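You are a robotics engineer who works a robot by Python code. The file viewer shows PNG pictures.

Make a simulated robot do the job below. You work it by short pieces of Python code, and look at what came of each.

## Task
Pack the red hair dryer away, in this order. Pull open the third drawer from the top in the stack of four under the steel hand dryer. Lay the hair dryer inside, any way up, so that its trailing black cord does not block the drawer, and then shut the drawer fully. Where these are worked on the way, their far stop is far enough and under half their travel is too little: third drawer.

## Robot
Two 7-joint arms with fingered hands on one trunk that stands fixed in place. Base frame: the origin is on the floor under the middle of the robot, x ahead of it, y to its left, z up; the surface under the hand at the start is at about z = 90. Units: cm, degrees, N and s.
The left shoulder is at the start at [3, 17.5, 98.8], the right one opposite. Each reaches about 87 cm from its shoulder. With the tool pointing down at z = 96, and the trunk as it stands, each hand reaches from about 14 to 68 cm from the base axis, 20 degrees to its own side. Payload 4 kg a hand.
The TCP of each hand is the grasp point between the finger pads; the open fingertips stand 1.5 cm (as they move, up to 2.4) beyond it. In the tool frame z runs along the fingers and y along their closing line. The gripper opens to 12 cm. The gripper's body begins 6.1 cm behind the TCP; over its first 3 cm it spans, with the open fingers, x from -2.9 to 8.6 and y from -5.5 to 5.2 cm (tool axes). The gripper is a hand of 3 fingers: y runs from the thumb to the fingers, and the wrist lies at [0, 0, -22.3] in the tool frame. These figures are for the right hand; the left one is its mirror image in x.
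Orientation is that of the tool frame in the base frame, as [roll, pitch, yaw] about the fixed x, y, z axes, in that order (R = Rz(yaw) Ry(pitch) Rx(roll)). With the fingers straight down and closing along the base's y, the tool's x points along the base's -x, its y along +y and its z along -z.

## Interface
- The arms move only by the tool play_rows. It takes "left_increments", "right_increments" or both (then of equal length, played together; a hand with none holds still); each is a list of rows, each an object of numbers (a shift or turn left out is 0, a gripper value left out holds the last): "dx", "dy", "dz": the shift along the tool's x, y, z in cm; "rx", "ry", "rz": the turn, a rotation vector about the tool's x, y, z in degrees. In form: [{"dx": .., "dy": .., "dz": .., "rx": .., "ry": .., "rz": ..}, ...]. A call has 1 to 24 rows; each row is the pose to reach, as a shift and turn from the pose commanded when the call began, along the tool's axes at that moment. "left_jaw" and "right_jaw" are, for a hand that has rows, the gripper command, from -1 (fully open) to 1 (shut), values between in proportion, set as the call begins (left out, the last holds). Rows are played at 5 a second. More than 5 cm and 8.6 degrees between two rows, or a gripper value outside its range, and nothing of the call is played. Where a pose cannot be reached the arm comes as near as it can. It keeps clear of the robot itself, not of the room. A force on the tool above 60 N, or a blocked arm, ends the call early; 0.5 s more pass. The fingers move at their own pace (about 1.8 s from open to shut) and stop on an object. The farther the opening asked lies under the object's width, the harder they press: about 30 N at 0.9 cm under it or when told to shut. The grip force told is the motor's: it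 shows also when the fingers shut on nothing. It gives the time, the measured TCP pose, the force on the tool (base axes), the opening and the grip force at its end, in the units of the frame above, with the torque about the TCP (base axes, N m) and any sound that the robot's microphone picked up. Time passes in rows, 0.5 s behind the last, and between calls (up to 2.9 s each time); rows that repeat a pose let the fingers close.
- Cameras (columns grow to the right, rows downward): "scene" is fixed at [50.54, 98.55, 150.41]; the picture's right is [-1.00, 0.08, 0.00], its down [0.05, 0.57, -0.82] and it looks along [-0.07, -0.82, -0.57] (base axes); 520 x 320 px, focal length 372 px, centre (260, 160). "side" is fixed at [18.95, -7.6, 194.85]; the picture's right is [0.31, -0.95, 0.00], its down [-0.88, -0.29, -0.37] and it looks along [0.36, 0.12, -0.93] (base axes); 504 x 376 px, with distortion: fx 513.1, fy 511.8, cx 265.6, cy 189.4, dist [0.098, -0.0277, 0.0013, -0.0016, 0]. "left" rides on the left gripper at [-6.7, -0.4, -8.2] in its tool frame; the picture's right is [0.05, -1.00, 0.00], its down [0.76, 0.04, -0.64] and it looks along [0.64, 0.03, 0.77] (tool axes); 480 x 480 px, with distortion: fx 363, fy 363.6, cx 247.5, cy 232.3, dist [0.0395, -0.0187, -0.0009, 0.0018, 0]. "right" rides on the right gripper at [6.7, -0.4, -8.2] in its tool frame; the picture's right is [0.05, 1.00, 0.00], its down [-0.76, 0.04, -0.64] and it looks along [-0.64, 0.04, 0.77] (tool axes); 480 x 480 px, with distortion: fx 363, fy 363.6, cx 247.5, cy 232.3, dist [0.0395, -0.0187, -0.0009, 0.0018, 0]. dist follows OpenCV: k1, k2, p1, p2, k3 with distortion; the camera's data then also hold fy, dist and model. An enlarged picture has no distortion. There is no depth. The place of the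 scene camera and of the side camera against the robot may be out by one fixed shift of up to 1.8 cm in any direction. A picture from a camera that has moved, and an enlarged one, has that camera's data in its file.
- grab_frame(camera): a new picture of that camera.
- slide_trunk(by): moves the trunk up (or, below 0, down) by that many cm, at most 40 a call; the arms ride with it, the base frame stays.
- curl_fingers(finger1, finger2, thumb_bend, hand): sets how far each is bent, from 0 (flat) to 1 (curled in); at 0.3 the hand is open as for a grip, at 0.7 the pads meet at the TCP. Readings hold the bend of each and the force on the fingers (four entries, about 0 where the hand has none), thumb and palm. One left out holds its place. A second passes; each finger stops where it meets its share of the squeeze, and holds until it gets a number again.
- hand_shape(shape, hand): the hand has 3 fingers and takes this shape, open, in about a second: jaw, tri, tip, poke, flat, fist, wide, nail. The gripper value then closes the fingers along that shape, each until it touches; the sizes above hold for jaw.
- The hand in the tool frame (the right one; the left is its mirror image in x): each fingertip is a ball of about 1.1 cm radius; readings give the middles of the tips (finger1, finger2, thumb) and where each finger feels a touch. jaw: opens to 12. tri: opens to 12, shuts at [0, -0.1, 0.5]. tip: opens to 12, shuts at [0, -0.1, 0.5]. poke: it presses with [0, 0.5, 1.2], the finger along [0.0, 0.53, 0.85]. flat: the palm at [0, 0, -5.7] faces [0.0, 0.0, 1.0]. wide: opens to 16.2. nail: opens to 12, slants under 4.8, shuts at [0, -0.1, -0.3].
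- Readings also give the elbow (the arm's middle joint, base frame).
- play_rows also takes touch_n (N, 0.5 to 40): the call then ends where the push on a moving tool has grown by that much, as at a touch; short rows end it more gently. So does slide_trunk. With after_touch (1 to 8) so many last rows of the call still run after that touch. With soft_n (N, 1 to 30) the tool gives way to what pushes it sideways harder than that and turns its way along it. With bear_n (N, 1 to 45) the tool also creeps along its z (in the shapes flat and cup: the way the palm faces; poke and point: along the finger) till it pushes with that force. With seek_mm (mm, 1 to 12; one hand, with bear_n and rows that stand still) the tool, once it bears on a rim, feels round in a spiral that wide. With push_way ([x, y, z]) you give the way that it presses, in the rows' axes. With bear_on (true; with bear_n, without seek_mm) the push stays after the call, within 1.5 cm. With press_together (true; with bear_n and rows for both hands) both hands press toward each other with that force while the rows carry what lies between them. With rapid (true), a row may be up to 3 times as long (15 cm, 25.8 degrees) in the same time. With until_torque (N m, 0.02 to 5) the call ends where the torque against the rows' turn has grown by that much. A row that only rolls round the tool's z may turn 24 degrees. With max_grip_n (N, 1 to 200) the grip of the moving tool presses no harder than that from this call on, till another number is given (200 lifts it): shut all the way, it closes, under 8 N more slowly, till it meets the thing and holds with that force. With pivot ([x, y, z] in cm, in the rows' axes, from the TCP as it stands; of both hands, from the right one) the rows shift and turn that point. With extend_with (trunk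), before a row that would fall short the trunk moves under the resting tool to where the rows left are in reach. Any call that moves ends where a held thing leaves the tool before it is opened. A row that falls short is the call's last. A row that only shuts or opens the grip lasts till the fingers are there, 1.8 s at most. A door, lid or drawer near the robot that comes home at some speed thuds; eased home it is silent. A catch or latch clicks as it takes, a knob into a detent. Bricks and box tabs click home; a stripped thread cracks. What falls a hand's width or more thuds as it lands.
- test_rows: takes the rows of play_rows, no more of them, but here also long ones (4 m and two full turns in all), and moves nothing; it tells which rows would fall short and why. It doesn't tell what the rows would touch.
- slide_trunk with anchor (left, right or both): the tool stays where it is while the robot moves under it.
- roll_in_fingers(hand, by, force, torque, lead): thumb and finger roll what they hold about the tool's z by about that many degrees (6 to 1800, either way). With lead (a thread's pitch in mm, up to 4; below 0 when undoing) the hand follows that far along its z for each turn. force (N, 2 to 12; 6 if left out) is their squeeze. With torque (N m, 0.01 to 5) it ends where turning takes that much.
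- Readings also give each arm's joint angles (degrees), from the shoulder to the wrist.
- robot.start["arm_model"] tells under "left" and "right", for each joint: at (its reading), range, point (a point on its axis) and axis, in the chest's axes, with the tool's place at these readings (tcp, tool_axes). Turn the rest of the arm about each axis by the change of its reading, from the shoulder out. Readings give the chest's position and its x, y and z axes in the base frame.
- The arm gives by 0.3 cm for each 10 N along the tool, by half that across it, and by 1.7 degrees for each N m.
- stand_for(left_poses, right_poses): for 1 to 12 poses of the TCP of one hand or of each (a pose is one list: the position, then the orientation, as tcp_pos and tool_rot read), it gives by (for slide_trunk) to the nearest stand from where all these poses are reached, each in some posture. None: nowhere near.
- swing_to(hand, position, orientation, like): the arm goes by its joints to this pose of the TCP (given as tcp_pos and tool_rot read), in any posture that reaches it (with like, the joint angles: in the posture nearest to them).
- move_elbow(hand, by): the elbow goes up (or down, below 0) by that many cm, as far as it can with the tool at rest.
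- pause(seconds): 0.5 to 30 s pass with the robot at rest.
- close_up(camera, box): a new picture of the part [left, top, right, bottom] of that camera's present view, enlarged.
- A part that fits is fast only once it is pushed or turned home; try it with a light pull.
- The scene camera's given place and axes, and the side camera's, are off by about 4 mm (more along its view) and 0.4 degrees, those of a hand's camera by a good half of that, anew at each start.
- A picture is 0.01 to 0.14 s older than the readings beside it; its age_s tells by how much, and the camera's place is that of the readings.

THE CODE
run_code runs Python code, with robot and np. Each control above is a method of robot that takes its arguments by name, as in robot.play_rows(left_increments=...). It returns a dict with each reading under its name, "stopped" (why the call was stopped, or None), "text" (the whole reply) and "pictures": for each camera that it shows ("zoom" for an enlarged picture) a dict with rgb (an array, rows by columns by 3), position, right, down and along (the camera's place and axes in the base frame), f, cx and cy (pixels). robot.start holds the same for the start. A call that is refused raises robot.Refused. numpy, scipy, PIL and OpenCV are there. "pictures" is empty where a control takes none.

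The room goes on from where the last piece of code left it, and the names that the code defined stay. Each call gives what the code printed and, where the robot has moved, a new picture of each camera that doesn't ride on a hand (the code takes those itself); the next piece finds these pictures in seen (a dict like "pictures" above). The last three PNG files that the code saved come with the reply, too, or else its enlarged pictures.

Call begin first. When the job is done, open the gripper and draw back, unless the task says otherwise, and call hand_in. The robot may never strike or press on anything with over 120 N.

Request:
begin()

```text
The code runs in /workdir/runs/start0.
clock: 0.0
left_tcp_pos: [54.69, 29.22, 111.49]
left_tool_rot: [-180.0, 0.0, -180.0]
left_wrist_force: [0.5, -0.2, -0.7]
left_moment: [-0.01, 0.0, 0.0]
left_width: 11.97
left_grasp_force: 0.0
left_shape: jaw
left_bend: [0.3, 0.3, 0.3]
left_finger forces: [0.0, 0.0, 0.0, 0.0, 0.0, 0.1]
left_fingertips: [[-1.49, 7.14, 0.49], [1.45, 7.08, 0.47], [0.04, -7.21, 0.32]]
left_joint angles: [-5.7, 38.7, -13.7, 33.6, -11.9, 106.3, 81.5]
left_elbow: [26.53, 24.13, 121.57]
right_tcp_pos: [53.82, -19.98, 112.06]
right_tool_rot: [-179.9, 0.0, 180.0]
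right_wrist_force: [0.1, -0.4, -0.3]
right_moment: [-0.03, -0.01, 0.01]
right_width: 12.0
right_grasp_force: 0.1
right_shape: jaw
right_bend: [0.3, 0.3, 0.3]
right_finger forces: [0.1, 0.0, 0.1, 0.0, 0.0, 0.0]
right_fingertips: [[1.5, 7.06, 0.52], [-1.6, 6.96, 0.54], [-0.01, -7.18, 0.25]]
right_joint angles: [-8.6, 35.6, 5.5, 43.7, -23.5, 104.4, -82.0]
right_elbow: [24.87, -22.65, 123.38]
trunk travel left (down, up): [-5.0, 49.0]
chest position: [0.07, 0.07, 98.77]
chest axes: [[1.0, 0.0002, -0.0005], [-0.0002, 1.0, 0.0], [0.0005, 0.0, 1.0]]
at 0 s; pictures: scene, side
```

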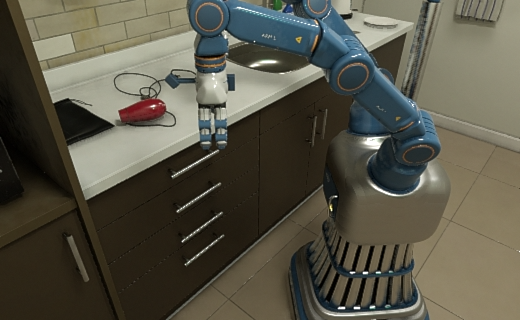

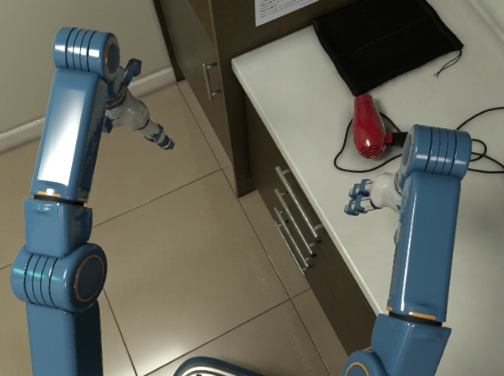

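```python
import numpy as np, cv2, json
from PIL import Image
print(robot.start.keys())
for k,v in robot.start['pictures'].items():
    print(k,{a:(b if a!='rgb' else b.shape) for a,b in v.items()})
print(robot.start['arm_model'])
def save(p,name,s=1):
    im=p['rgb']
    if s!=1: im=cv2.resize(im,None,fx=s,fy=s,interpolation=cv2.INTER_CUBIC)
    Image.fromarray(im).save(name)
r=robot.grab_frame(camera='left'); L0=r['pictures']['left']; save(L0,'l.png',2)
r=robot.grab_frame(camera='right'); R0=r['pictures']['right']; save(R0,'r.png',2)
print({a:(b if a!='rgb' else b.shape) for a,b in R0.items()})
save(robot.start['pictures']['scene'],'s.png',2)
```

```text
dict_keys(['stopped', 'text', 'clock', 'left_tcp_pos', 'left_tool_rot', 'left_wrist_force', 'left_moment', 'left_width', 'left_grasp_force', 'left_shape', 'left_bend', 'left_finger forces', 'left_fingertips', 'left_joint angles', 'left_elbow', 'right_tcp_pos', 'right_tool_rot', 'right_wrist_force', 'right_moment', 'right_width', 'right_grasp_force', 'right_shape', 'right_bend', 'right_finger forces', 'right_fingertips', 'right_joint angles', 'right_elbow', 'trunk travel left (down, up)', 'chest position', 'chest axes', 'pictures', 'arm_model'])
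scene {'position': array([ 50.54,  98.55, 150.41]), 'right': array([-0.9967,  0.0817,  0.    ]), 'down': array([ 0.0466,  0.5693, -0.8208]), 'along': array([-0.067 , -0.8181, -0.5712]), 'f': 372.2, 'cx': 260.0, 'cy': 160.0, 'age_s': 0.063, 'rgb': (320, 520, 3)}
right {'position': array([ 47.24, -20.23, 120.25]), 'right': array([-5.510e-02,  9.985e-01,  4.000e-04]), 'down': array([0.7645, 0.042 , 0.6433]), 'along': array([ 0.6423,  0.0357, -0.7656]), 'f': 363.0, 'cx': 247.5, 'cy': 232.3, 'fy': 363.6, 'dist': array([ 0.0395, -0.0187, -0.0009,  0.0018,  0.    ]), 'model': 'radial', 'age_s': 0.028, 'rgb': (480, 480, 3)}
left {'position': array([ 61.19,  28.87, 119.69]), 'right': array([-5.320e-02, -9.986e-01, -2.000e-04]), 'down': array([-0.7652,  0.0406,  0.6426]), 'along': array([-0.6417,  0.0344, -0.7662]), 'f': 363.0, 'cx': 247.5, 'cy': 232.3, 'fy': 363.6, 'dist': array([ 0.0395, -0.0187, -0.0009,  0.0018,  0.    ]), 'model': 'radial', 'age_s': 0.036, 'rgb': (480, 480, 3)}
side {'position': array([ 18.95,  -7.6 , 194.85]), 'right': array([ 0.3081, -0.9513,  0.    ]), 'down': array([-0.882 , -0.2857, -0.3747]), 'along': array([ 0.3564,  0.1154, -0.9272]), 'f': 513.1, 'cx': 265.6, 'cy': 189.4, 'fy': 511.8, 'dist': array([ 0.098 , -0.0277,  0.0013, -0.0016,  0.    ]), 'model': 'radial', 'age_s': 0.087, 'rgb': (376, 504, 3)}
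{'left': {'at': [-5.67, 38.71, -13.7, 33.63, -11.95, 106.33, 81.45], 'range': [[-129.0, 129.0], [-84.0, 118.0], [-147.0, 147.0], [2.0, 147.0], [-164.0, 164.0], [-115.0, 115.0], [-172.0, 172.0]], 'point': [[2.96, 12.01, -15.01], [2.96, 17.5, 0.02], [9.17, 19.59, 7.55], [26.46, 24.27, 22.88], [34.69, 26.26, 29.03], [54.51, 29.24, 34.91], [54.52, 29.24, 27.91]], 'axis': [[-0.0004, 0.3429, 0.9394], [0.0989, 0.9348, -0.3412], [-0.622, -0.2095, -0.7545], [-0.0879, 0.9761, -0.1986], [-0.9488, -0.1427, -0.2817], [-0.1488, 0.9889, 0.0], [-0.0006, 0.0, 1.0]], 'slides': [False, False, False, False, False, False, False], 'tcp': [54.53, 29.24, 12.65], 'tool_axes': [[-1.0, -0.0002, -0.0006], [-0.0002, 1.0, 0.0001], [0.0006, 0.0, -1.0]]}, 'right': {'at': [-8.56, 35.62, 5.5, 43.72, -23.48, 104.35, -82.03], 'range': [[-129.0, 129.0], [-84.0, 118.0], [-147.0, 147.0], [2.0, 147.0], [-164.0, 164.0], [-115.0, 115.0], [-172.0, 172.0]], 'point': [[2.96, -12.02, -15.01], [2.96, -17.5, 0.02], [8.7, -19.47, 7.94], [24.94, -22.63, 24.74], [33.76, -22.84, 30.38], [53.8, -20.03, 35.56], [53.8, -20.03, 28.56]], 'axis': [[0.0004, 0.3429, -0.9394], [-0.1489, 0.9289, 0.339], [0.5756, -0.1973, 0.7936], [-0.2253, 0.8946, 0.3859], [0.9593, 0.1345, 0.2483], [-0.1389, 0.9903, 0.0], [0.0005, 0.0001, -1.0]], 'slides': [False, False, False, False, False, False, False], 'tcp': [53.81, -20.03, 13.31], 'tool_axes': [[-1.0, -0.0002, -0.0005], [-0.0002, 1.0, 0.0001], [0.0005, 0.0001, -1.0]]}}
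{'position': array([ 47.24, -20.23, 120.25]), 'right': array([-5.510e-02,  9.985e-01,  4.000e-04]), 'down': array([0.7645, 0.042 , 0.6433]), 'along': array([ 0.6423,  0.0357, -0.7656]), 'f': 363.0, 'cx': 247.5, 'cy': 232.3, 'fy': 363.6, 'dist': array([ 0.0395, -0.0187, -0.0009,  0.0018,  0.    ]), 'model': 'radial', 'age_s': 0.028, 'rgb': (480, 480, 3)}
at 0 s; pictures: l.png, r.png, s.png
```

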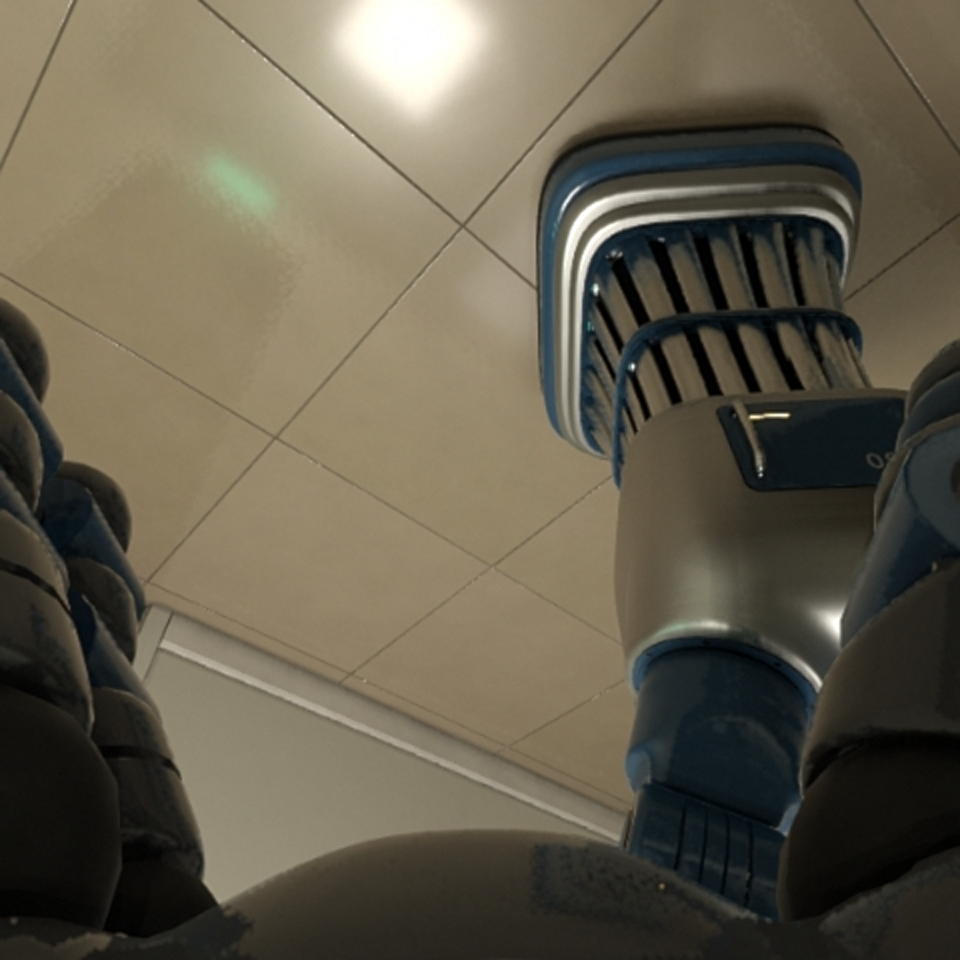

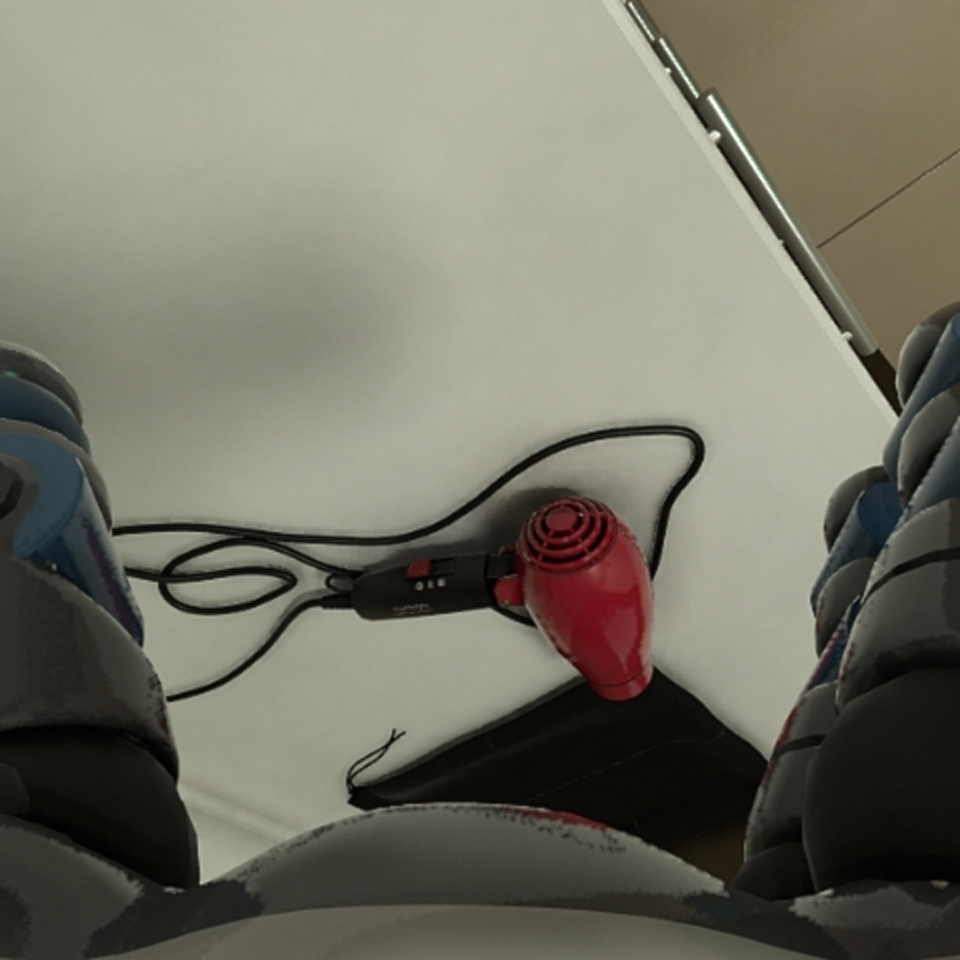

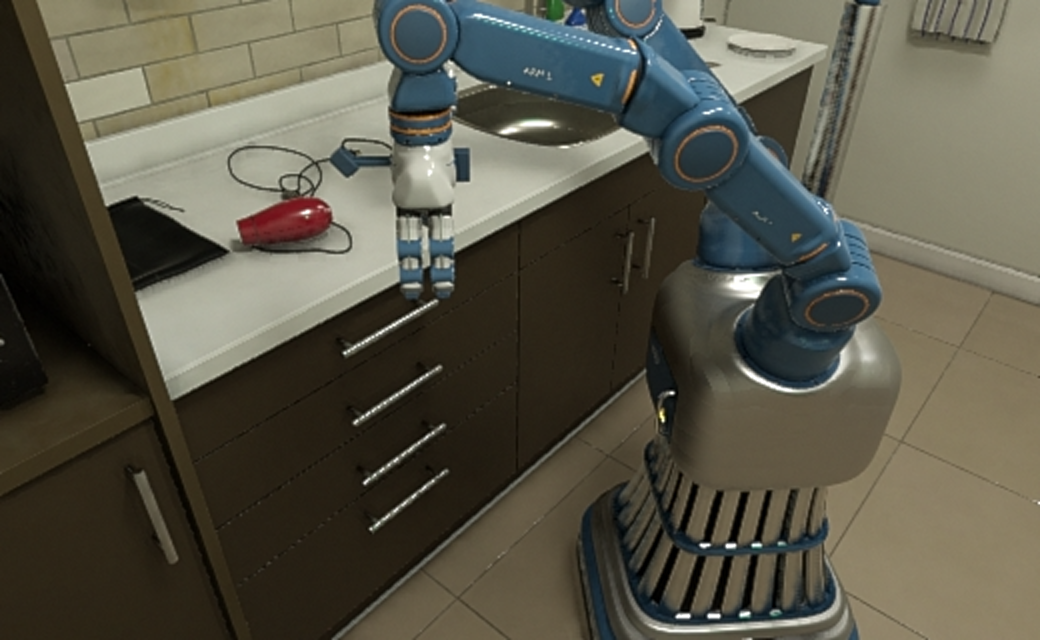

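```python
from scipy.spatial.transform import Rotation as Rot
def camK(p):
    return np.array([[p['f'],0,p['cx']],[0,p.get('fy',p['f']),p['cy']],[0,0,1.]]), np.array(p.get('dist',np.zeros(5)),float)
def ray(p,u,v):
    K,d=camK(p)
    x,y=cv2.undistortPoints(np.array([[[u,v]]],float),K,d)[0,0]
    r=x*np.array(p['right'])+y*np.array(p['down'])+np.array(p['along'])
    return np.array(p['position'],float), r/np.linalg.norm(r)
def onz(p,u,v,z):
    o,r=ray(p,u,v); return o+r*(z-o[2])/r[2]
def onplane(p,u,v,p0,n):
    o,r=ray(p,u,v); return o+r*((np.array(p0)-o)@n)/(r@n)
def proj(p,X):
    K,d=camK(p)
    X=np.atleast_2d(np.array(X,float))-p['position']
    C=np.stack([X@p['right'],X@p['down'],X@p['along']],1)
    return cv2.projectPoints(C,np.zeros(3),np.zeros(3),K,d)[0][:,0]
def tri(obs):
    A=np.zeros((3,3));b=np.zeros(3);rs=[]
    for p,u,v in obs:
        o,r=ray(p,u,v);M=np.eye(3)-np.outer(r,r);A+=M;b+=M@o;rs.append((o,M))
    X=np.linalg.solve(A,b)
    return X,[round(float(np.linalg.norm(M@(X-o))),2) for o,M in rs]
def zoom(cam,box,name=None):
    p=robot.close_up(camera=cam,box=box)['pictures']['zoom']
    if name: save(p,name)
    return p
np.set_printoptions(precision=2,suppress=True)
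Z1=zoom('scene',[140,130,260,280],'z1.png'); print(Z1['rgb'].shape)
Z2=zoom('side',[240,140,360,290],'z2.png')
Z3=zoom('scene',[50,50,210,160],'z3.png')
```

```text
(320, 520, 3)
at 0 s; pictures: z1.png, z2.png, z3.png
```

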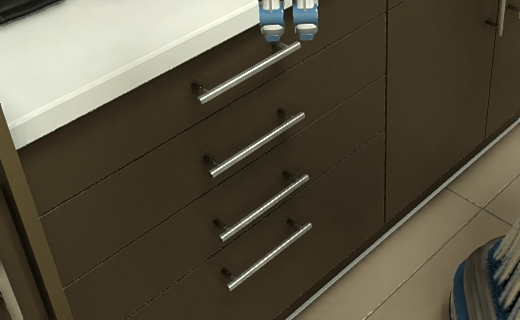

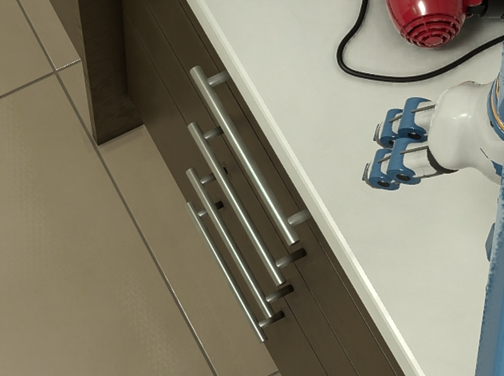

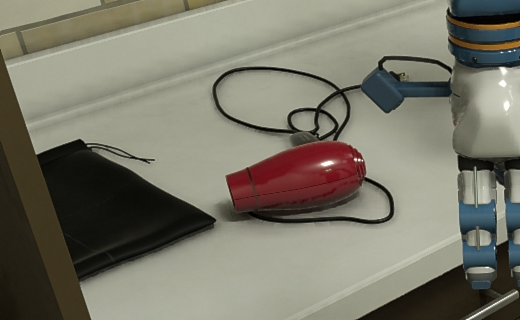

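```python
a1=[(202,100),(212,174),(222,238),(229,288)]; b1=[(299,44),(303,115),(308,177),(311,225)]
a2=[(196,71),(192,126),(190,171),(190,204)]; b2=[(293,241),(281,283),(271,315),(264,339)]
for i in range(4):
    A,e=tri([(Z1,*a1[i]),(Z2,*a2[i])]);B,e2=tri([(Z1,*b1[i]),(Z2,*b2[i])])
    print(i+1,A,e,B,e2,(A+B)/2,np.linalg.norm(A-B),np.degrees(np.arctan2(*(A-B)[[1,0]])))
S0=robot.start['pictures']['side'];C0=robot.start['pictures']['scene']
print('corner',tri([(S0,233,61),(C0,84,192)]))
for uv in [(233,61),(380,316)]: print(onz(S0,*uv,90))
for uv in [(620/2,5/2),(897/2,408/2)]: print(onz(R0,*uv,90))
print('dryer rear',tri([(R0,562/2,518/2),(Z3,364,166),(Z2,431,36)]))
print('dryer nozzle',tri([(R0,622/2,688/2),(Z3,231,194)]))
print('handle end',onz(R0,355/2,597/2,92))
```

```text
1 [69.53  5.53 80.49] [0.38, 0.38] [55.78 -8.17 80.48] [0.31, 0.31] [62.65 -1.32 80.48] 19.415209910538067 44.89866786867445
2 [69.7   5.62 66.11] [0.57, 0.57] [55.88 -8.32 65.86] [0.46, 0.46] [62.79 -1.35 65.98] 19.632137480843838 45.25600979049118
3 [69.8   5.58 51.83] [0.64, 0.64] [55.92 -8.34 51.59] [0.39, 0.39] [62.86 -1.38 51.71] 19.654149020081693 45.07473843253094
4 [70.06  5.4  39.11] [0.69, 0.69] [56.01 -8.42 39.18] [0.44, 0.44] [63.03 -1.51 39.15] 19.70460125626267 44.540580416950945
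corner (array([88.61, 23.25, 90.59]), [0.0, 0.0])
[89.   23.42 90.  ]
[ 40.42 -24.54  90.  ]
[ 51.32 -15.61  90.  ]
[67.8   1.23 90.  ]
dryer rear (array([ 72.59, -14.96,  94.13]), [0.51, 0.17, 0.56])
dryer nozzle (array([ 86.55, -10.06,  94.17]), [0.24, 0.24])
handle end [ 81.73 -26.72  92.  ]
at 0 s; pictures: none, as the robot has not moved
```

```python
U=np.array([1,1,0])/np.sqrt(2); N=np.array([-1,1,0])/np.sqrt(2); Zv=np.array([0,0,1.])
def toC(X): X=np.array(X,float); return np.stack([X@U,X@N,X@Zv],-1)
def frC(u,n,z): return u*U+n*N+z*Zv
print('posts',toC(tri([(Z1,197,86),(Z2,226,76)])[0]),toC(tri([(Z1,279,46),(Z2,309,215)])[0]))
print('h3',toC([62.86,-1.38,51.71]))
for uv in [(386,13),(386,73),(386,129),(385,222),(40,216),(64,288),(135,319)]:
    print(uv,toC(onplane(Z1,*uv,frC(0,-48.8,0),N)))
Z4=zoom('scene',[260,100,520,320],'z4.png')
Z5=zoom('side',[100,250,400,376],'z5.png')
Z6=zoom('side',[300,0,504,200],'z6.png')
```

```text
posts [ 51.46 -47.83  80.71] [ 35.4  -48.    79.75]
h3 [ 43.47 -45.42  51.71]
(386, 13) [  8.49 -48.8   73.35]
(386, 73) [  8.52 -48.8   59.58]
(386, 129) [  8.55 -48.8   45.34]
(385, 222) [  8.96 -48.8   18.4 ]
(40, 216) [ 78.46 -48.8   74.56]
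(64, 288) [ 78.63 -48.8   60.4 ]
(135, 319) [ 70.09 -48.8   45.01]
at 0 s; pictures: z4.png, z5.png, z6.png
```

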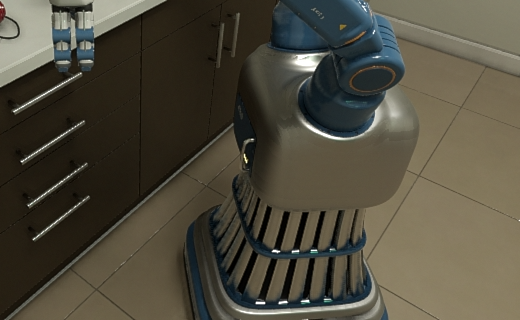

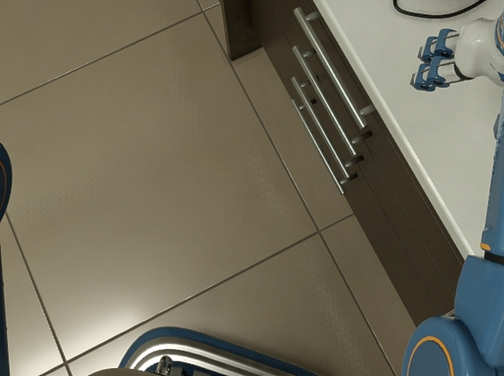

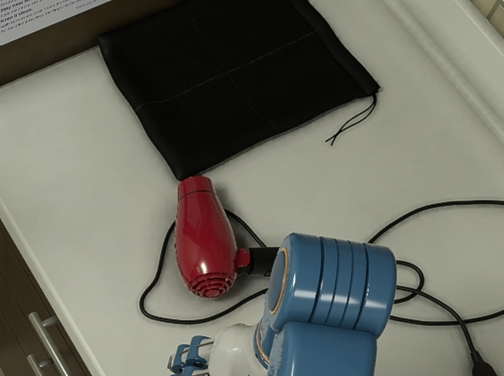

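```python
ST={'r':robot.start}
def upd(r): ST['r']=r; return r
def pose(h,r=None):
    r=r or ST['r']
    return np.array(r[h+'_tcp_pos'],float), Rot.from_euler('xyz',r[h+'_tool_rot'],degrees=True).as_matrix()
def eul(R): return Rot.from_matrix(R).as_euler('xyz',degrees=True)
def mkR(z,y):
    z=np.array(z,float);z/=np.linalg.norm(z);y=np.array(y,float);y=y-z*(y@z);y/=np.linalg.norm(y)
    return np.stack([np.cross(y,z),y,z],1)
def row(p0,R0,p,R):
    d=R0.T@(p-p0); rv=Rot.from_matrix(R0.T@R).as_rotvec(degrees=True)
    return dict(dx=float(d[0]),dy=float(d[1]),dz=float(d[2]),rx=float(rv[0]),ry=float(rv[1]),rz=float(rv[2]))
def interp(p0,R0,p1,R1,step=3.0,ang=7.0,n=None):
    rv=Rot.from_matrix(R0.T@R1).as_rotvec()
    if n is None: n=int(max(1,np.ceil(np.linalg.norm(p1-p0)/step),np.ceil(np.degrees(np.linalg.norm(rv))/ang)))
    return [(p0+(p1-p0)*t,R0@Rot.from_rotvec(rv*t).as_matrix()) for t in np.arange(1,n+1)/n]
def show(h=None,r=None):
    r=r or ST['r']
    for k in ([h] if h else ['left','right']):
        print(k,'p',np.array(r[k+'_tcp_pos']),'C',toC(r[k+'_tcp_pos']),'rot',r[k+'_tool_rot'],'F',r[k+'_wrist_force'],'M',r[k+'_moment'],'w',r[k+'_width'],'g',r[k+'_grasp_force'],'\n   q',r[k+'_joint angles'],'elb',r[k+'_elbow'],'ff',r[k+'_finger forces'])
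    extra=[l for l in r['text'].split('\n') if not l.startswith(('left_','right_','chest','trunk travel','clock'))]
    print('   t',r['clock'],'chest z',r['chest position'][2],'stopped:',r['stopped'],extra)
def play(h,path,jaw=None,**kw):
    i=0
    while i<len(path):
        p0,R0=pose(h); seg=path[i:i+24]
        a={h+'_increments':[row(p0,R0,p,R) for p,R in seg]}
        if jaw is not None: a[h+'_jaw']=jaw
        r=upd(robot.play_rows(**a,**kw)); i+=24
        if r['stopped']: print('STOP',r['stopped']); break
    return r
def move(h,p=None,R=None,step=3.0,ang=7.0,jaw=None,hold=0,**kw):
    p0,R0=pose(h); p=p0 if p is None else np.array(p,float); R=R0 if R is None else R
    path=interp(p0,R0,p,R,step,ang); path+=[path[-1]]*hold
    return play(h,path,jaw,**kw)
def test(h,wps,step=6,ang=15):
    p0,R0=pose(h); path=[];pp,RR=p0,R0
    for p,R in wps:
        path.append((np.array(p,float),R))
    r=robot.test_rows(**{h+'_increments':[row(p0,R0,p,R) for p,R in path]})
    print(r['text']); return r
def grab(c,name=None,s=2):
    p=robot.grab_frame(camera=c)['pictures'][c]
    if name: save(p,name,s)
    return p
Rt=mkR([0,0,-1],[0.25,1,0])
test('right',[([56,-26,132],Rt)])
```

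```text
right hand would fall short: row 1 (row 1: joint 6 at its end (1 is at the shoulder); short by 17.8 cm and 12.0 degrees; the last pose is in reach with the trunk moved by 30.0 cm; with extend_with the robot looks for a place from which the rows are in reach)
right fingertips at the last pose, as now bent (base frame): [[56.3, -18.9, 131.5], [59.2, -19.6, 131.5], [54.3, -33.1, 131.7]]
at 0 s; pictures: scene, side
```

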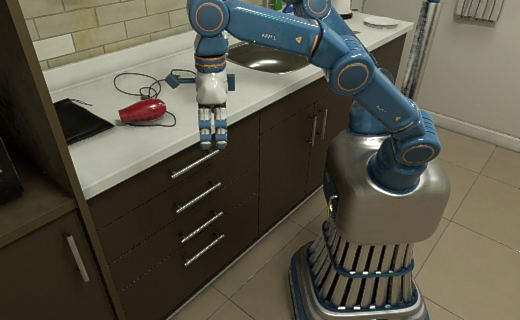

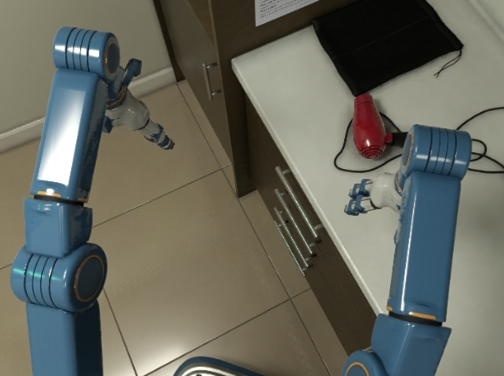

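```python
def Rtilt(h_dir,pitch):
    # tool z pointing along horizontal dir h_dir, pitched down by pitch; y = left of h_dir
    h=np.array(h_dir,float);h/=np.linalg.norm(h);a=np.radians(pitch)
    z=h*np.cos(a)-Zv*np.sin(a); y=np.cross(Zv,h)
    return mkR(z,y)
Rt=Rtilt([0.85,-0.52,0],45)
test('right',[([56,-24,119],Rt)])
r=move('right',[56,-24,119],Rt);show('right')
R1=grab('right','r.png')
```

```text
every row is in reach
right fingertips at the last pose, as now bent (base frame): [[59.1, -17.7, 117.6], [60.9, -18.8, 119.7], [52.5, -30.3, 118.8]]
right p [ 56.19 -24.13 118.96] C [ 22.67 -56.79 118.96] rot [179.9, 45.0, 148.3] F [-0.7, -0.4, -0.6] M [-0.03, 0.01, -0.02] w 12.0 g 0.0 
   q [-21.4, 13.3, -2.7, 80.5, -55.2, 65.3, -32.1] elb [13.22, -24.75, 129.77] ff [0.1, 0.0, 0.1, 0.0, 0.0, 0.0]
   t 2.2 chest z 98.77 stopped: None ["right joints allow a turn about the tool's z of: [210.0, -140.0]"]
at 2 s; pictures: scene, side, r.png
```

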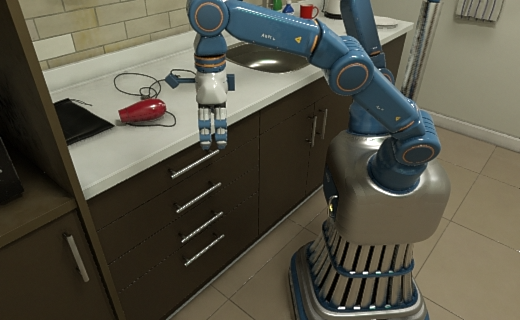

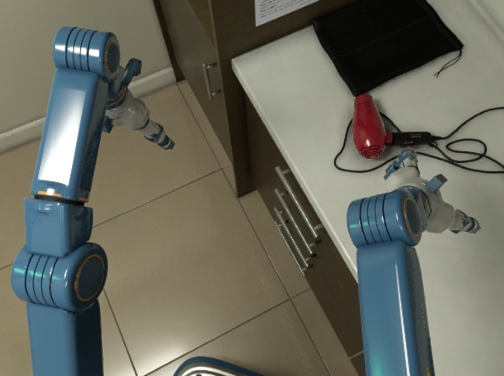

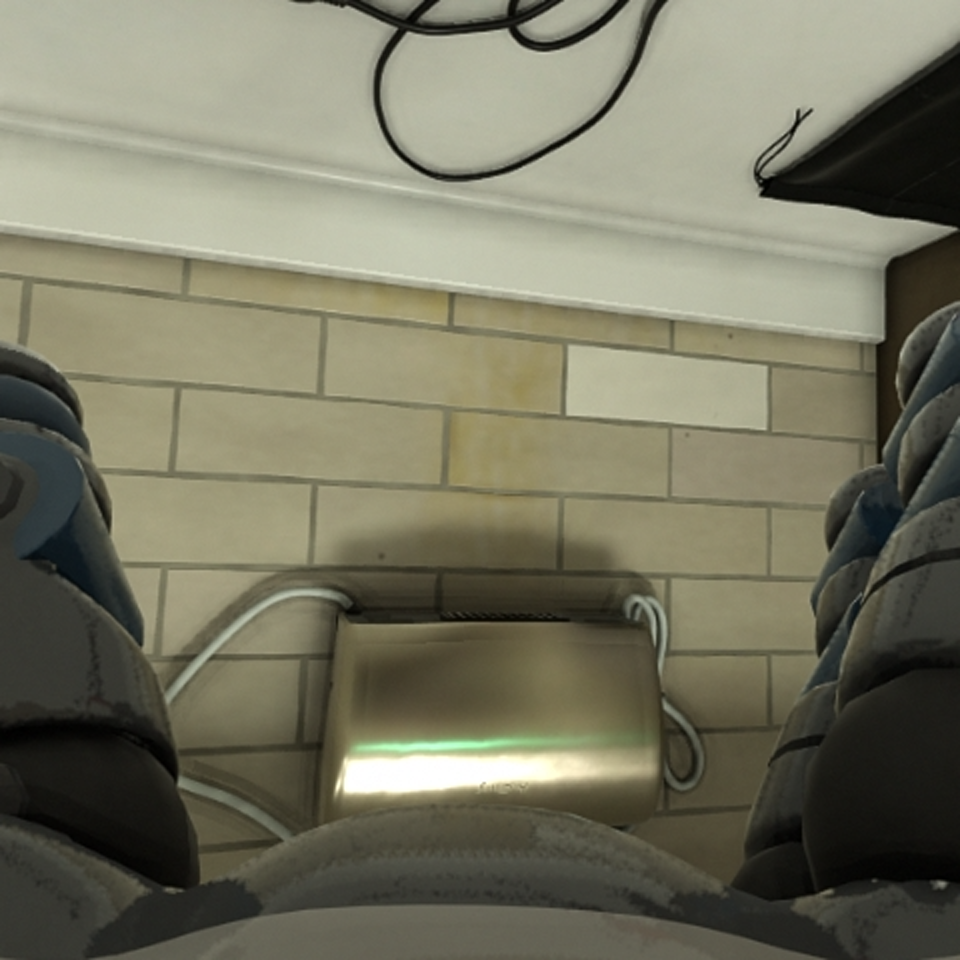

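```python
print('backsplash foot',toC(onz(R1,440/2,198/2,90)), toC(onz(R1,885/2,268/2,90)))
for uv in [(340,620),(650,622),(320,820),(665,810)]:
    print(toC(onplane(R1,uv[0]/2,uv[1]/2,frC(0,-98,0),N)))
Rt=Rtilt([0.9,-0.4,0],80)
test('right',[([58,-25,114],Rt)])
r=move('right',[58,-25,114],Rt);show('right')
R2=grab('right','r.png')
```

```text
backsplash foot [  31.75 -111.27   90.  ] [  82.04 -111.74   90.  ]
[ 23.74 -98.   126.84]
[ 47.11 -98.   126.95]
[ 23.18 -98.   139.84]
[ 48.56 -98.   140.82]
every row is in reach
right fingertips at the last pose, as now bent (base frame): [[59.4, -17.9, 113.3], [62.1, -19.1, 113.8], [55.0, -31.5, 113.8]]
right p [ 57.83 -24.89 114.07] C [ 23.29 -58.49 114.07] rot [179.8, 9.8, 156.2] F [0.5, 0.7, -0.1] M [0.0, 0.0, 0.0] w 12.0 g 0.1 
   q [-7.7, 39.9, 1.3, 30.4, -26.4, 102.3, -66.5] elb [26.96, -22.23, 121.87] ff [0.0, 0.0, 0.0, 0.1, 0.0, 0.0]
   t 4.0 chest z 98.78 stopped: None ["right joints allow a turn about the tool's z of: [250.0, -110.0]"]
at 4 s; pictures: scene, side, r.png
```

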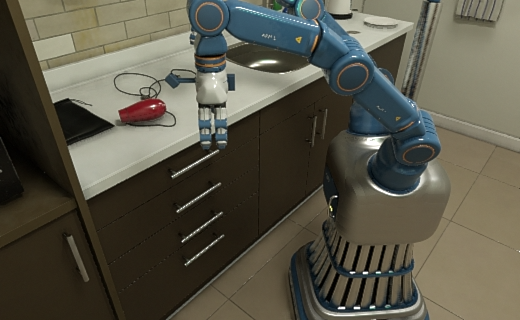

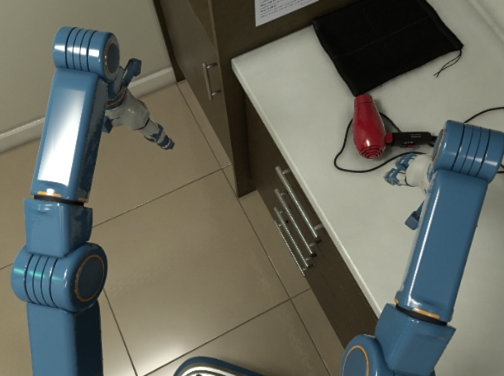

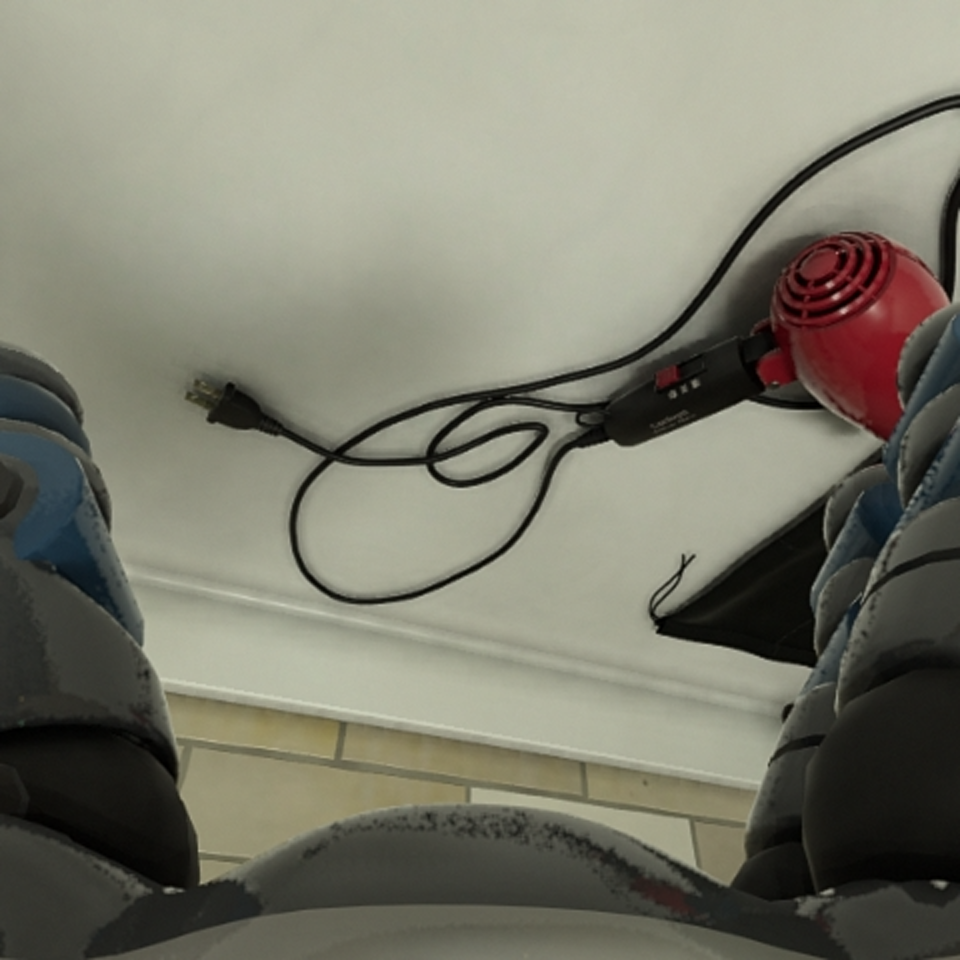

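```python
def rect(p,z,ur=(5,85),nr=(-115,-40),s=11,grid=10):
    # top view in counter frame: right = -u (as seen facing the counter), up = -n
    us=np.arange(ur[1],ur[0],-1/s); ns=np.arange(nr[0],nr[1],1/s)
    uu,nn=np.meshgrid(us,ns); X=uu[...,None]*U+nn[...,None]*N+z*Zv
    uv=proj(p,X.reshape(-1,3)).reshape(*uu.shape,2).astype(np.float32)
    dep=((X-p['position'])@p['along']); uv[dep<1]=-1
    im=cv2.remap(p['rgb'],uv[...,0],uv[...,1],cv2.INTER_CUBIC).copy()
    if grid:
        for u in np.arange(np.ceil(ur[0]/grid)*grid,ur[1],grid):
            x=int((ur[1]-u)*s); cv2.line(im,(x,0),(x,im.shape[0]),(0,160,255),1); cv2.putText(im,str(int(u)),(x+2,12),0,.45,(255,255,0),1)
        for n in np.arange(np.ceil(nr[0]/grid)*grid,nr[1],grid):
            y=int((n-nr[0])*s); cv2.line(im,(0,y),(im.shape[1],y),(0,160,255),1); cv2.putText(im,str(int(n)),(2,y-2),0,.45,(255,255,0),1)
    return im
Image.fromarray(rect(R2,90.3)).save('a.png');Image.fromarray(rect(R0,90.3)).save('b.png')
print('plug',toC(onz(R2,232/2,405/2,91)),onz(R2,232/2,405/2,91))
print('rear',toC(tri([(R0,562/2,518/2),(R2,822/2,263/2)])[0]),tri([(R0,562/2,518/2),(R2,822/2,263/2)]))
print('switch',tri([(R0,418/2,568/2),(R2,667/2,378/2)]))
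print('strain relief',tri([(R0,322/2,602/2),(R2,578/2,442/2)]))
print('bag cord tip',tri([(R0,403/2,733/2),(R2,693/2,557/2),(R1,811/2,111/2)]))
print('cord cross',tri([(R1,455/2,179/2),(R2,365/2,601/2)]))
```

```text
plug [ 18.37 -85.36  91.  ] [ 73.35 -47.36  91.  ]
rear [ 40.88 -62.57  93.4 ] (array([ 73.15, -15.34,  93.4 ]), [0.0, 0.0])
switch (array([ 79.62, -22.99,  91.4 ]), [0.01, 0.01])
strain relief (array([ 83.5 , -29.09,  91.  ]), [0.06, 0.06])
bag cord tip (array([ 98.78, -24.47,  91.1 ]), [0.17, 0.09, 0.16])
cord cross (array([ 90.11, -47.2 ,  95.05]), [0.12, 0.12])
at 4 s; pictures: a.png, b.png
```

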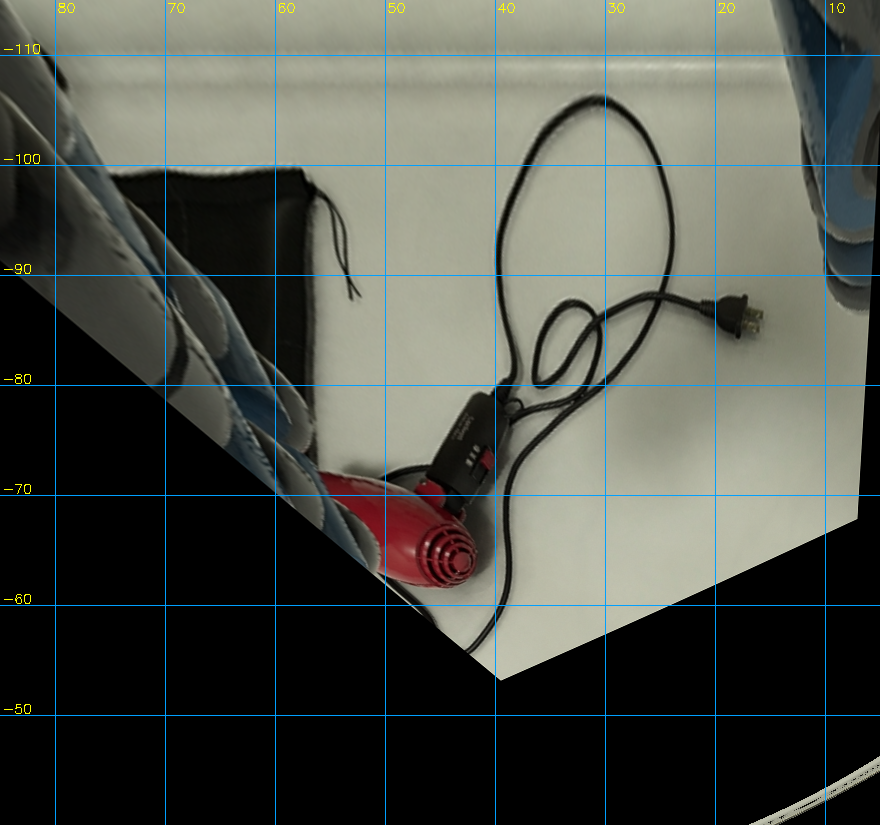

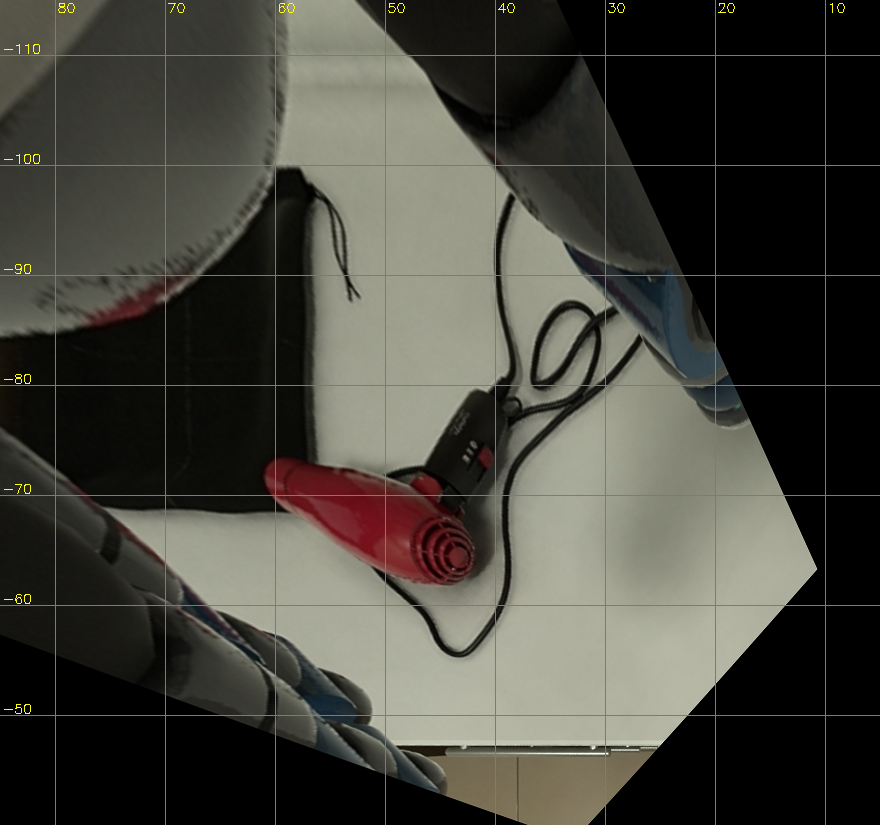

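```python
Z7=zoom('scene',[290,120,440,300],'z7.png')
Z8=zoom('left',[260,50,480,270],'z8.png')
print(Z8['rgb'].shape)
```

```text
(480, 480, 3)
at 4 s; pictures: z7.png, z8.png
```

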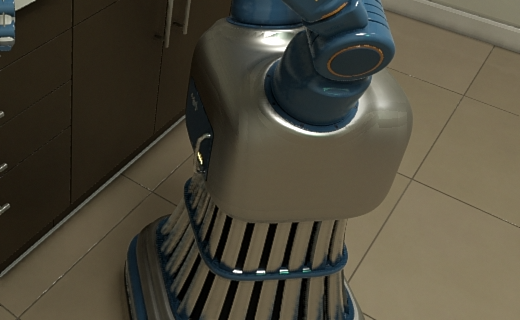

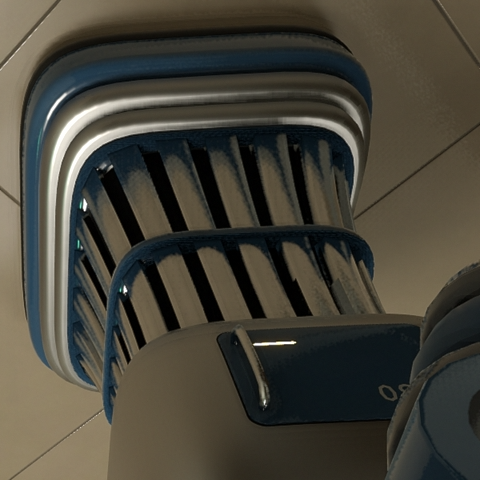

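```python
print('panel handle top',tri([(Z8,265,408),(Z7,210,135)]))
print('panel handle bottom',tri([(Z8,240,333),(Z7,203,173)]))
print('ring corner',tri([(Z8,128,256),(Z7,209,262)]))
print('front silhouette',[onplane(Z7,u,v,[0,y,0],np.array([0,1,0])) for u,v,y in [(186,110,-8),(184,190,-10),(126,260,-20)]])
AM=robot.start['arm_model']
def fk(h,q,chest=None):
    m=AM[h]; T=np.eye(4); pts=[]
    for i in range(7):
        a=np.array(m['axis'][i]);a/=np.linalg.norm(a);p=np.array(m['point'][i])
        pts.append((T@np.r_[p,1])[:3])
        Ri=Rot.from_rotvec(a*np.radians(q[i]-m['at'][i])).as_matrix()
        Ti=np.eye(4);Ti[:3,:3]=Ri;Ti[:3,3]=p-Ri@p;T=T@Ti
    tcp=(T@np.r_[m['tcp'],1])[:3];R=T[:3,:3]@np.array(m['tool_axes']).T
    c=np.array(ST['r']['chest position']) if chest is None else np.array([0.07,0.07,chest])
    return tcp+c,R,np.array(pts)+c
p,R,pts=fk('right',ST['r']['right_joint angles']);print(p,eul(R),pts)
from scipy.optimize import least_squares
def ik(h,p,R,q0,chest=None,w=0.02):
    rg=np.array(AM[h]['range']);q0=np.clip(np.array(q0,float),rg[:,0]+1,rg[:,1]-1)
    def f(q):
        pp,RR,_=fk(h,q,chest)
        return np.r_[pp-p,Rot.from_matrix(R.T@RR).as_rotvec(degrees=True)*0.5,w*(q-q0)]
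    s=least_squares(f,q0,bounds=(rg[:,0],rg[:,1]));return s.x,np.linalg.norm(s.fun[:6])
for sgn in (1,-1):
  for pit in (10,20):
    a=np.radians(pit);Rh=mkR(-N*np.cos(a)-Zv*np.sin(a),sgn*Zv)
    ps=[list(map(float,np.r_[frC(43.5,n,51.7),eul(Rh)])) for n in (-45.4,-30,-14,-5)]
    print(sgn,pit,robot.stand_for(left_poses=ps)['text'])
```

```text
panel handle top (array([18.02,  7.94, 71.26]), [0.16, 0.16])
panel handle bottom (array([18.1 ,  7.38, 61.16]), [0.22, 0.22])
ring corner (array([16.72, 14.88, 44.22]), [0.08, 0.08])
front silhouette [array([18.19, -8.  , 64.77]), array([ 15.7, -10. ,  39.3]), array([ 26.23, -20.  ,   3.29])]
[ 57.8  -24.78 114.13] [179.93   9.89 156.12] [[  3.01 -11.95  83.77]
 [  3.01 -17.43  98.8 ]
 [  9.35 -19.25 106.29]
 [ 26.88 -22.29 121.76]
 [ 34.84 -23.54 128.45]
 [ 54.29 -23.25 136.05]
 [ 55.39 -23.73 129.15]]
1 10 by: None
1 20 by: 0.0
-1 10 by: None
-1 20 by: 0.0
at 4 s; pictures: scene, side
```

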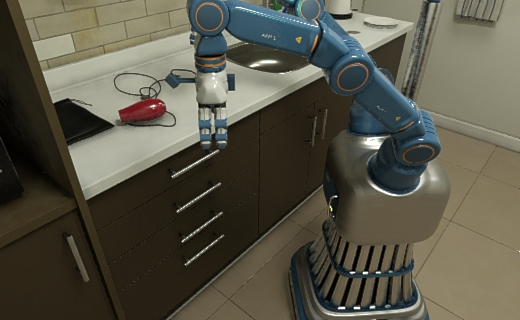

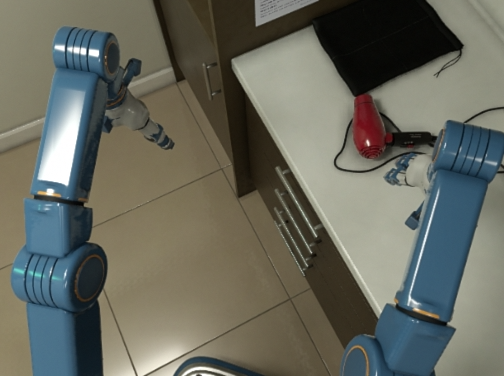

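```python
def Rhandle(pit,sgn,yaw=0):
    a=np.radians(pit);hd=Rot.from_euler('z',yaw,degrees=True).apply(-N)
    return mkR(hd*np.cos(a)-Zv*np.sin(a),sgn*Zv)
ql=ST['r']['left_joint angles']
for sgn in (1,-1):
    Rh=Rhandle(15,sgn); q=ql
    p0,R0_=pose('left')
    for p,R in interp(p0,R0_,frC(43.5,-28,56),Rh,n=10):
        q,e=ik('left',p,R,q,chest=94.5)
    for n in (-28,-45.4,-30,-16,-6):
        q,e=ik('left',frC(43.5,n,51.7),Rh,q,chest=94.5); _,_,pts=fk('left',q,94.5)
        print(sgn,n,q,round(e,2),'elbow',pts[3],'wrist',pts[5])
    test('left',[(frC(50,-5,85),Rhandle(45,sgn)),(frC(43.5,-28,56),Rh),(frC(43.5,-45.4,51.7),Rh),(frC(43.5,-16,51.7),Rh)])
```

```text
1 -28 [ -0.4   97.78 -37.65  91.32 -41.83 -92.89   7.38] 0.02 elbow [35.64 16.91 86.98] wrist [35.35 26.16 57.47]
1 -45.4 [ -7.69 102.95 -30.61  64.17 -36.12 -67.25  18.44] 0.07 elbow [34.74 11.69 85.53] wrist [47.6  13.87 57.49]
1 -30 [ -1.33  97.72 -36.24  89.12 -41.13 -89.95   8.29] 0.05 elbow [35.67 16.34 87.17] wrist [36.81 24.75 57.43]
1 -16 [   9.3    98.88  -45.28   98.48  -49.98 -106.92    0.95] 0.03 elbow [34.69 22.25 84.69] wrist [26.89 34.64 57.45]
1 -6 [  20.85   99.77  -51.75   98.4   -59.53 -115.     -4.78] 0.02 elbow [32.33 28.2  82.31] wrist [19.81 41.71 57.46]
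every row is in reach
left fingertips at the last pose, as now bent (base frame): [[42.6, 16.8, 58.3], [44.7, 18.9, 58.3], [40.9, 20.6, 44.6]]
-1 -28 [ 73.6  104.65  46.94  91.36  40.21  13.78   8.63] 0.03 elbow [14.47 41.63 74.25] wrist [35.34 26.15 57.49]
-1 -45.4 [ 44.94 115.56  57.14  64.24  44.37  12.03  12.43] 0.08 elbow [25.82 29.4  73.05] wrist [47.59 13.86 57.52]
-1 -30 [ 70.79 106.2   48.1   89.08  41.41  13.01   8.1 ] 0.06 elbow [15.85 40.53 73.8 ] wrist [36.82 24.76 57.43]
-1 -16 [85.19 93.4  38.23 98.51 37.71 24.94  9.73] 0.02 elbow [ 8.01 46.7  78.78] wrist [26.88 34.63 57.46]
-1 -6 [92.34 85.24 31.82 98.45 33.51 37.38 12.14] 0.02 elbow [ 3.55 48.92 82.78] wrist [19.8  41.7  57.47]
every row is in reach
left fingertips at the last pose, as now bent (base frame): [[42.1, 21.5, 44.6], [40.0, 19.4, 44.6], [43.5, 17.9, 58.5]]
at 4 s; pictures: scene, side
```

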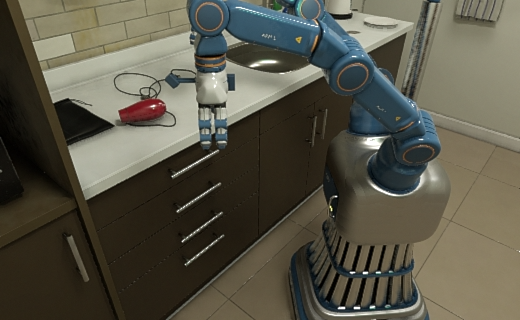

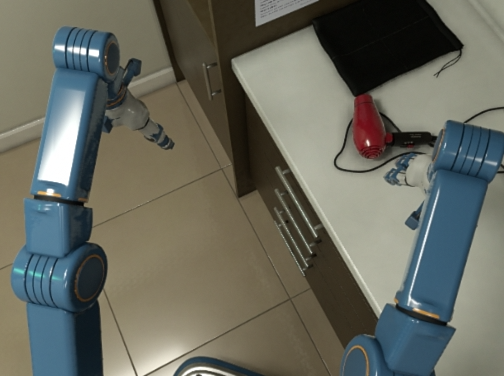

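```python
r=move('left',frC(52,-8,90),Rhandle(55,1),jaw=0.1);show('left')
r=move('left',frC(43.5,-28,56),Rhandle(15,1));show('left')
L1=grab('left','l.png')
```

```text
left p [42.55 31.   89.99] C [52.01 -8.17 89.99] rot [144.8, -0.1, 45.2] F [0.7, -0.3, -0.4] M [-0.01, -0.03, -0.01] w 5.49 g 0.1 
   q [27.1, 9.0, -3.8, 118.5, 29.6, 37.9, -101.3] elb [10.58, 32.6, 127.83] ff [0.1, 0.0, 0.0, 0.0, 0.0, 0.1]
   t 8.5 chest z 98.77 stopped: None ["left joints allow a turn about the tool's z of: [70.0, -280.0]"]
left p [50.33 11.28 55.82] C [ 43.56 -27.61  55.82] rot [105.4, 0.1, 44.8] F [-0.2, -0.1, 0.8] M [0.02, -0.01, -0.02] w 5.49 g 0.1 
   q [76.2, 106.7, 49.6, 91.4, 21.5, 12.3, -155.5] elb [13.14, 41.45, 77.37] ff [0.1, 0.1, 0.1, 0.0, 0.0, 0.1]
   t 12.2 chest z 98.78 stopped: None ["left joints allow a turn about the tool's z of: [70.0, -360.0]"]
at 12 s; pictures: scene, side, l.png
```

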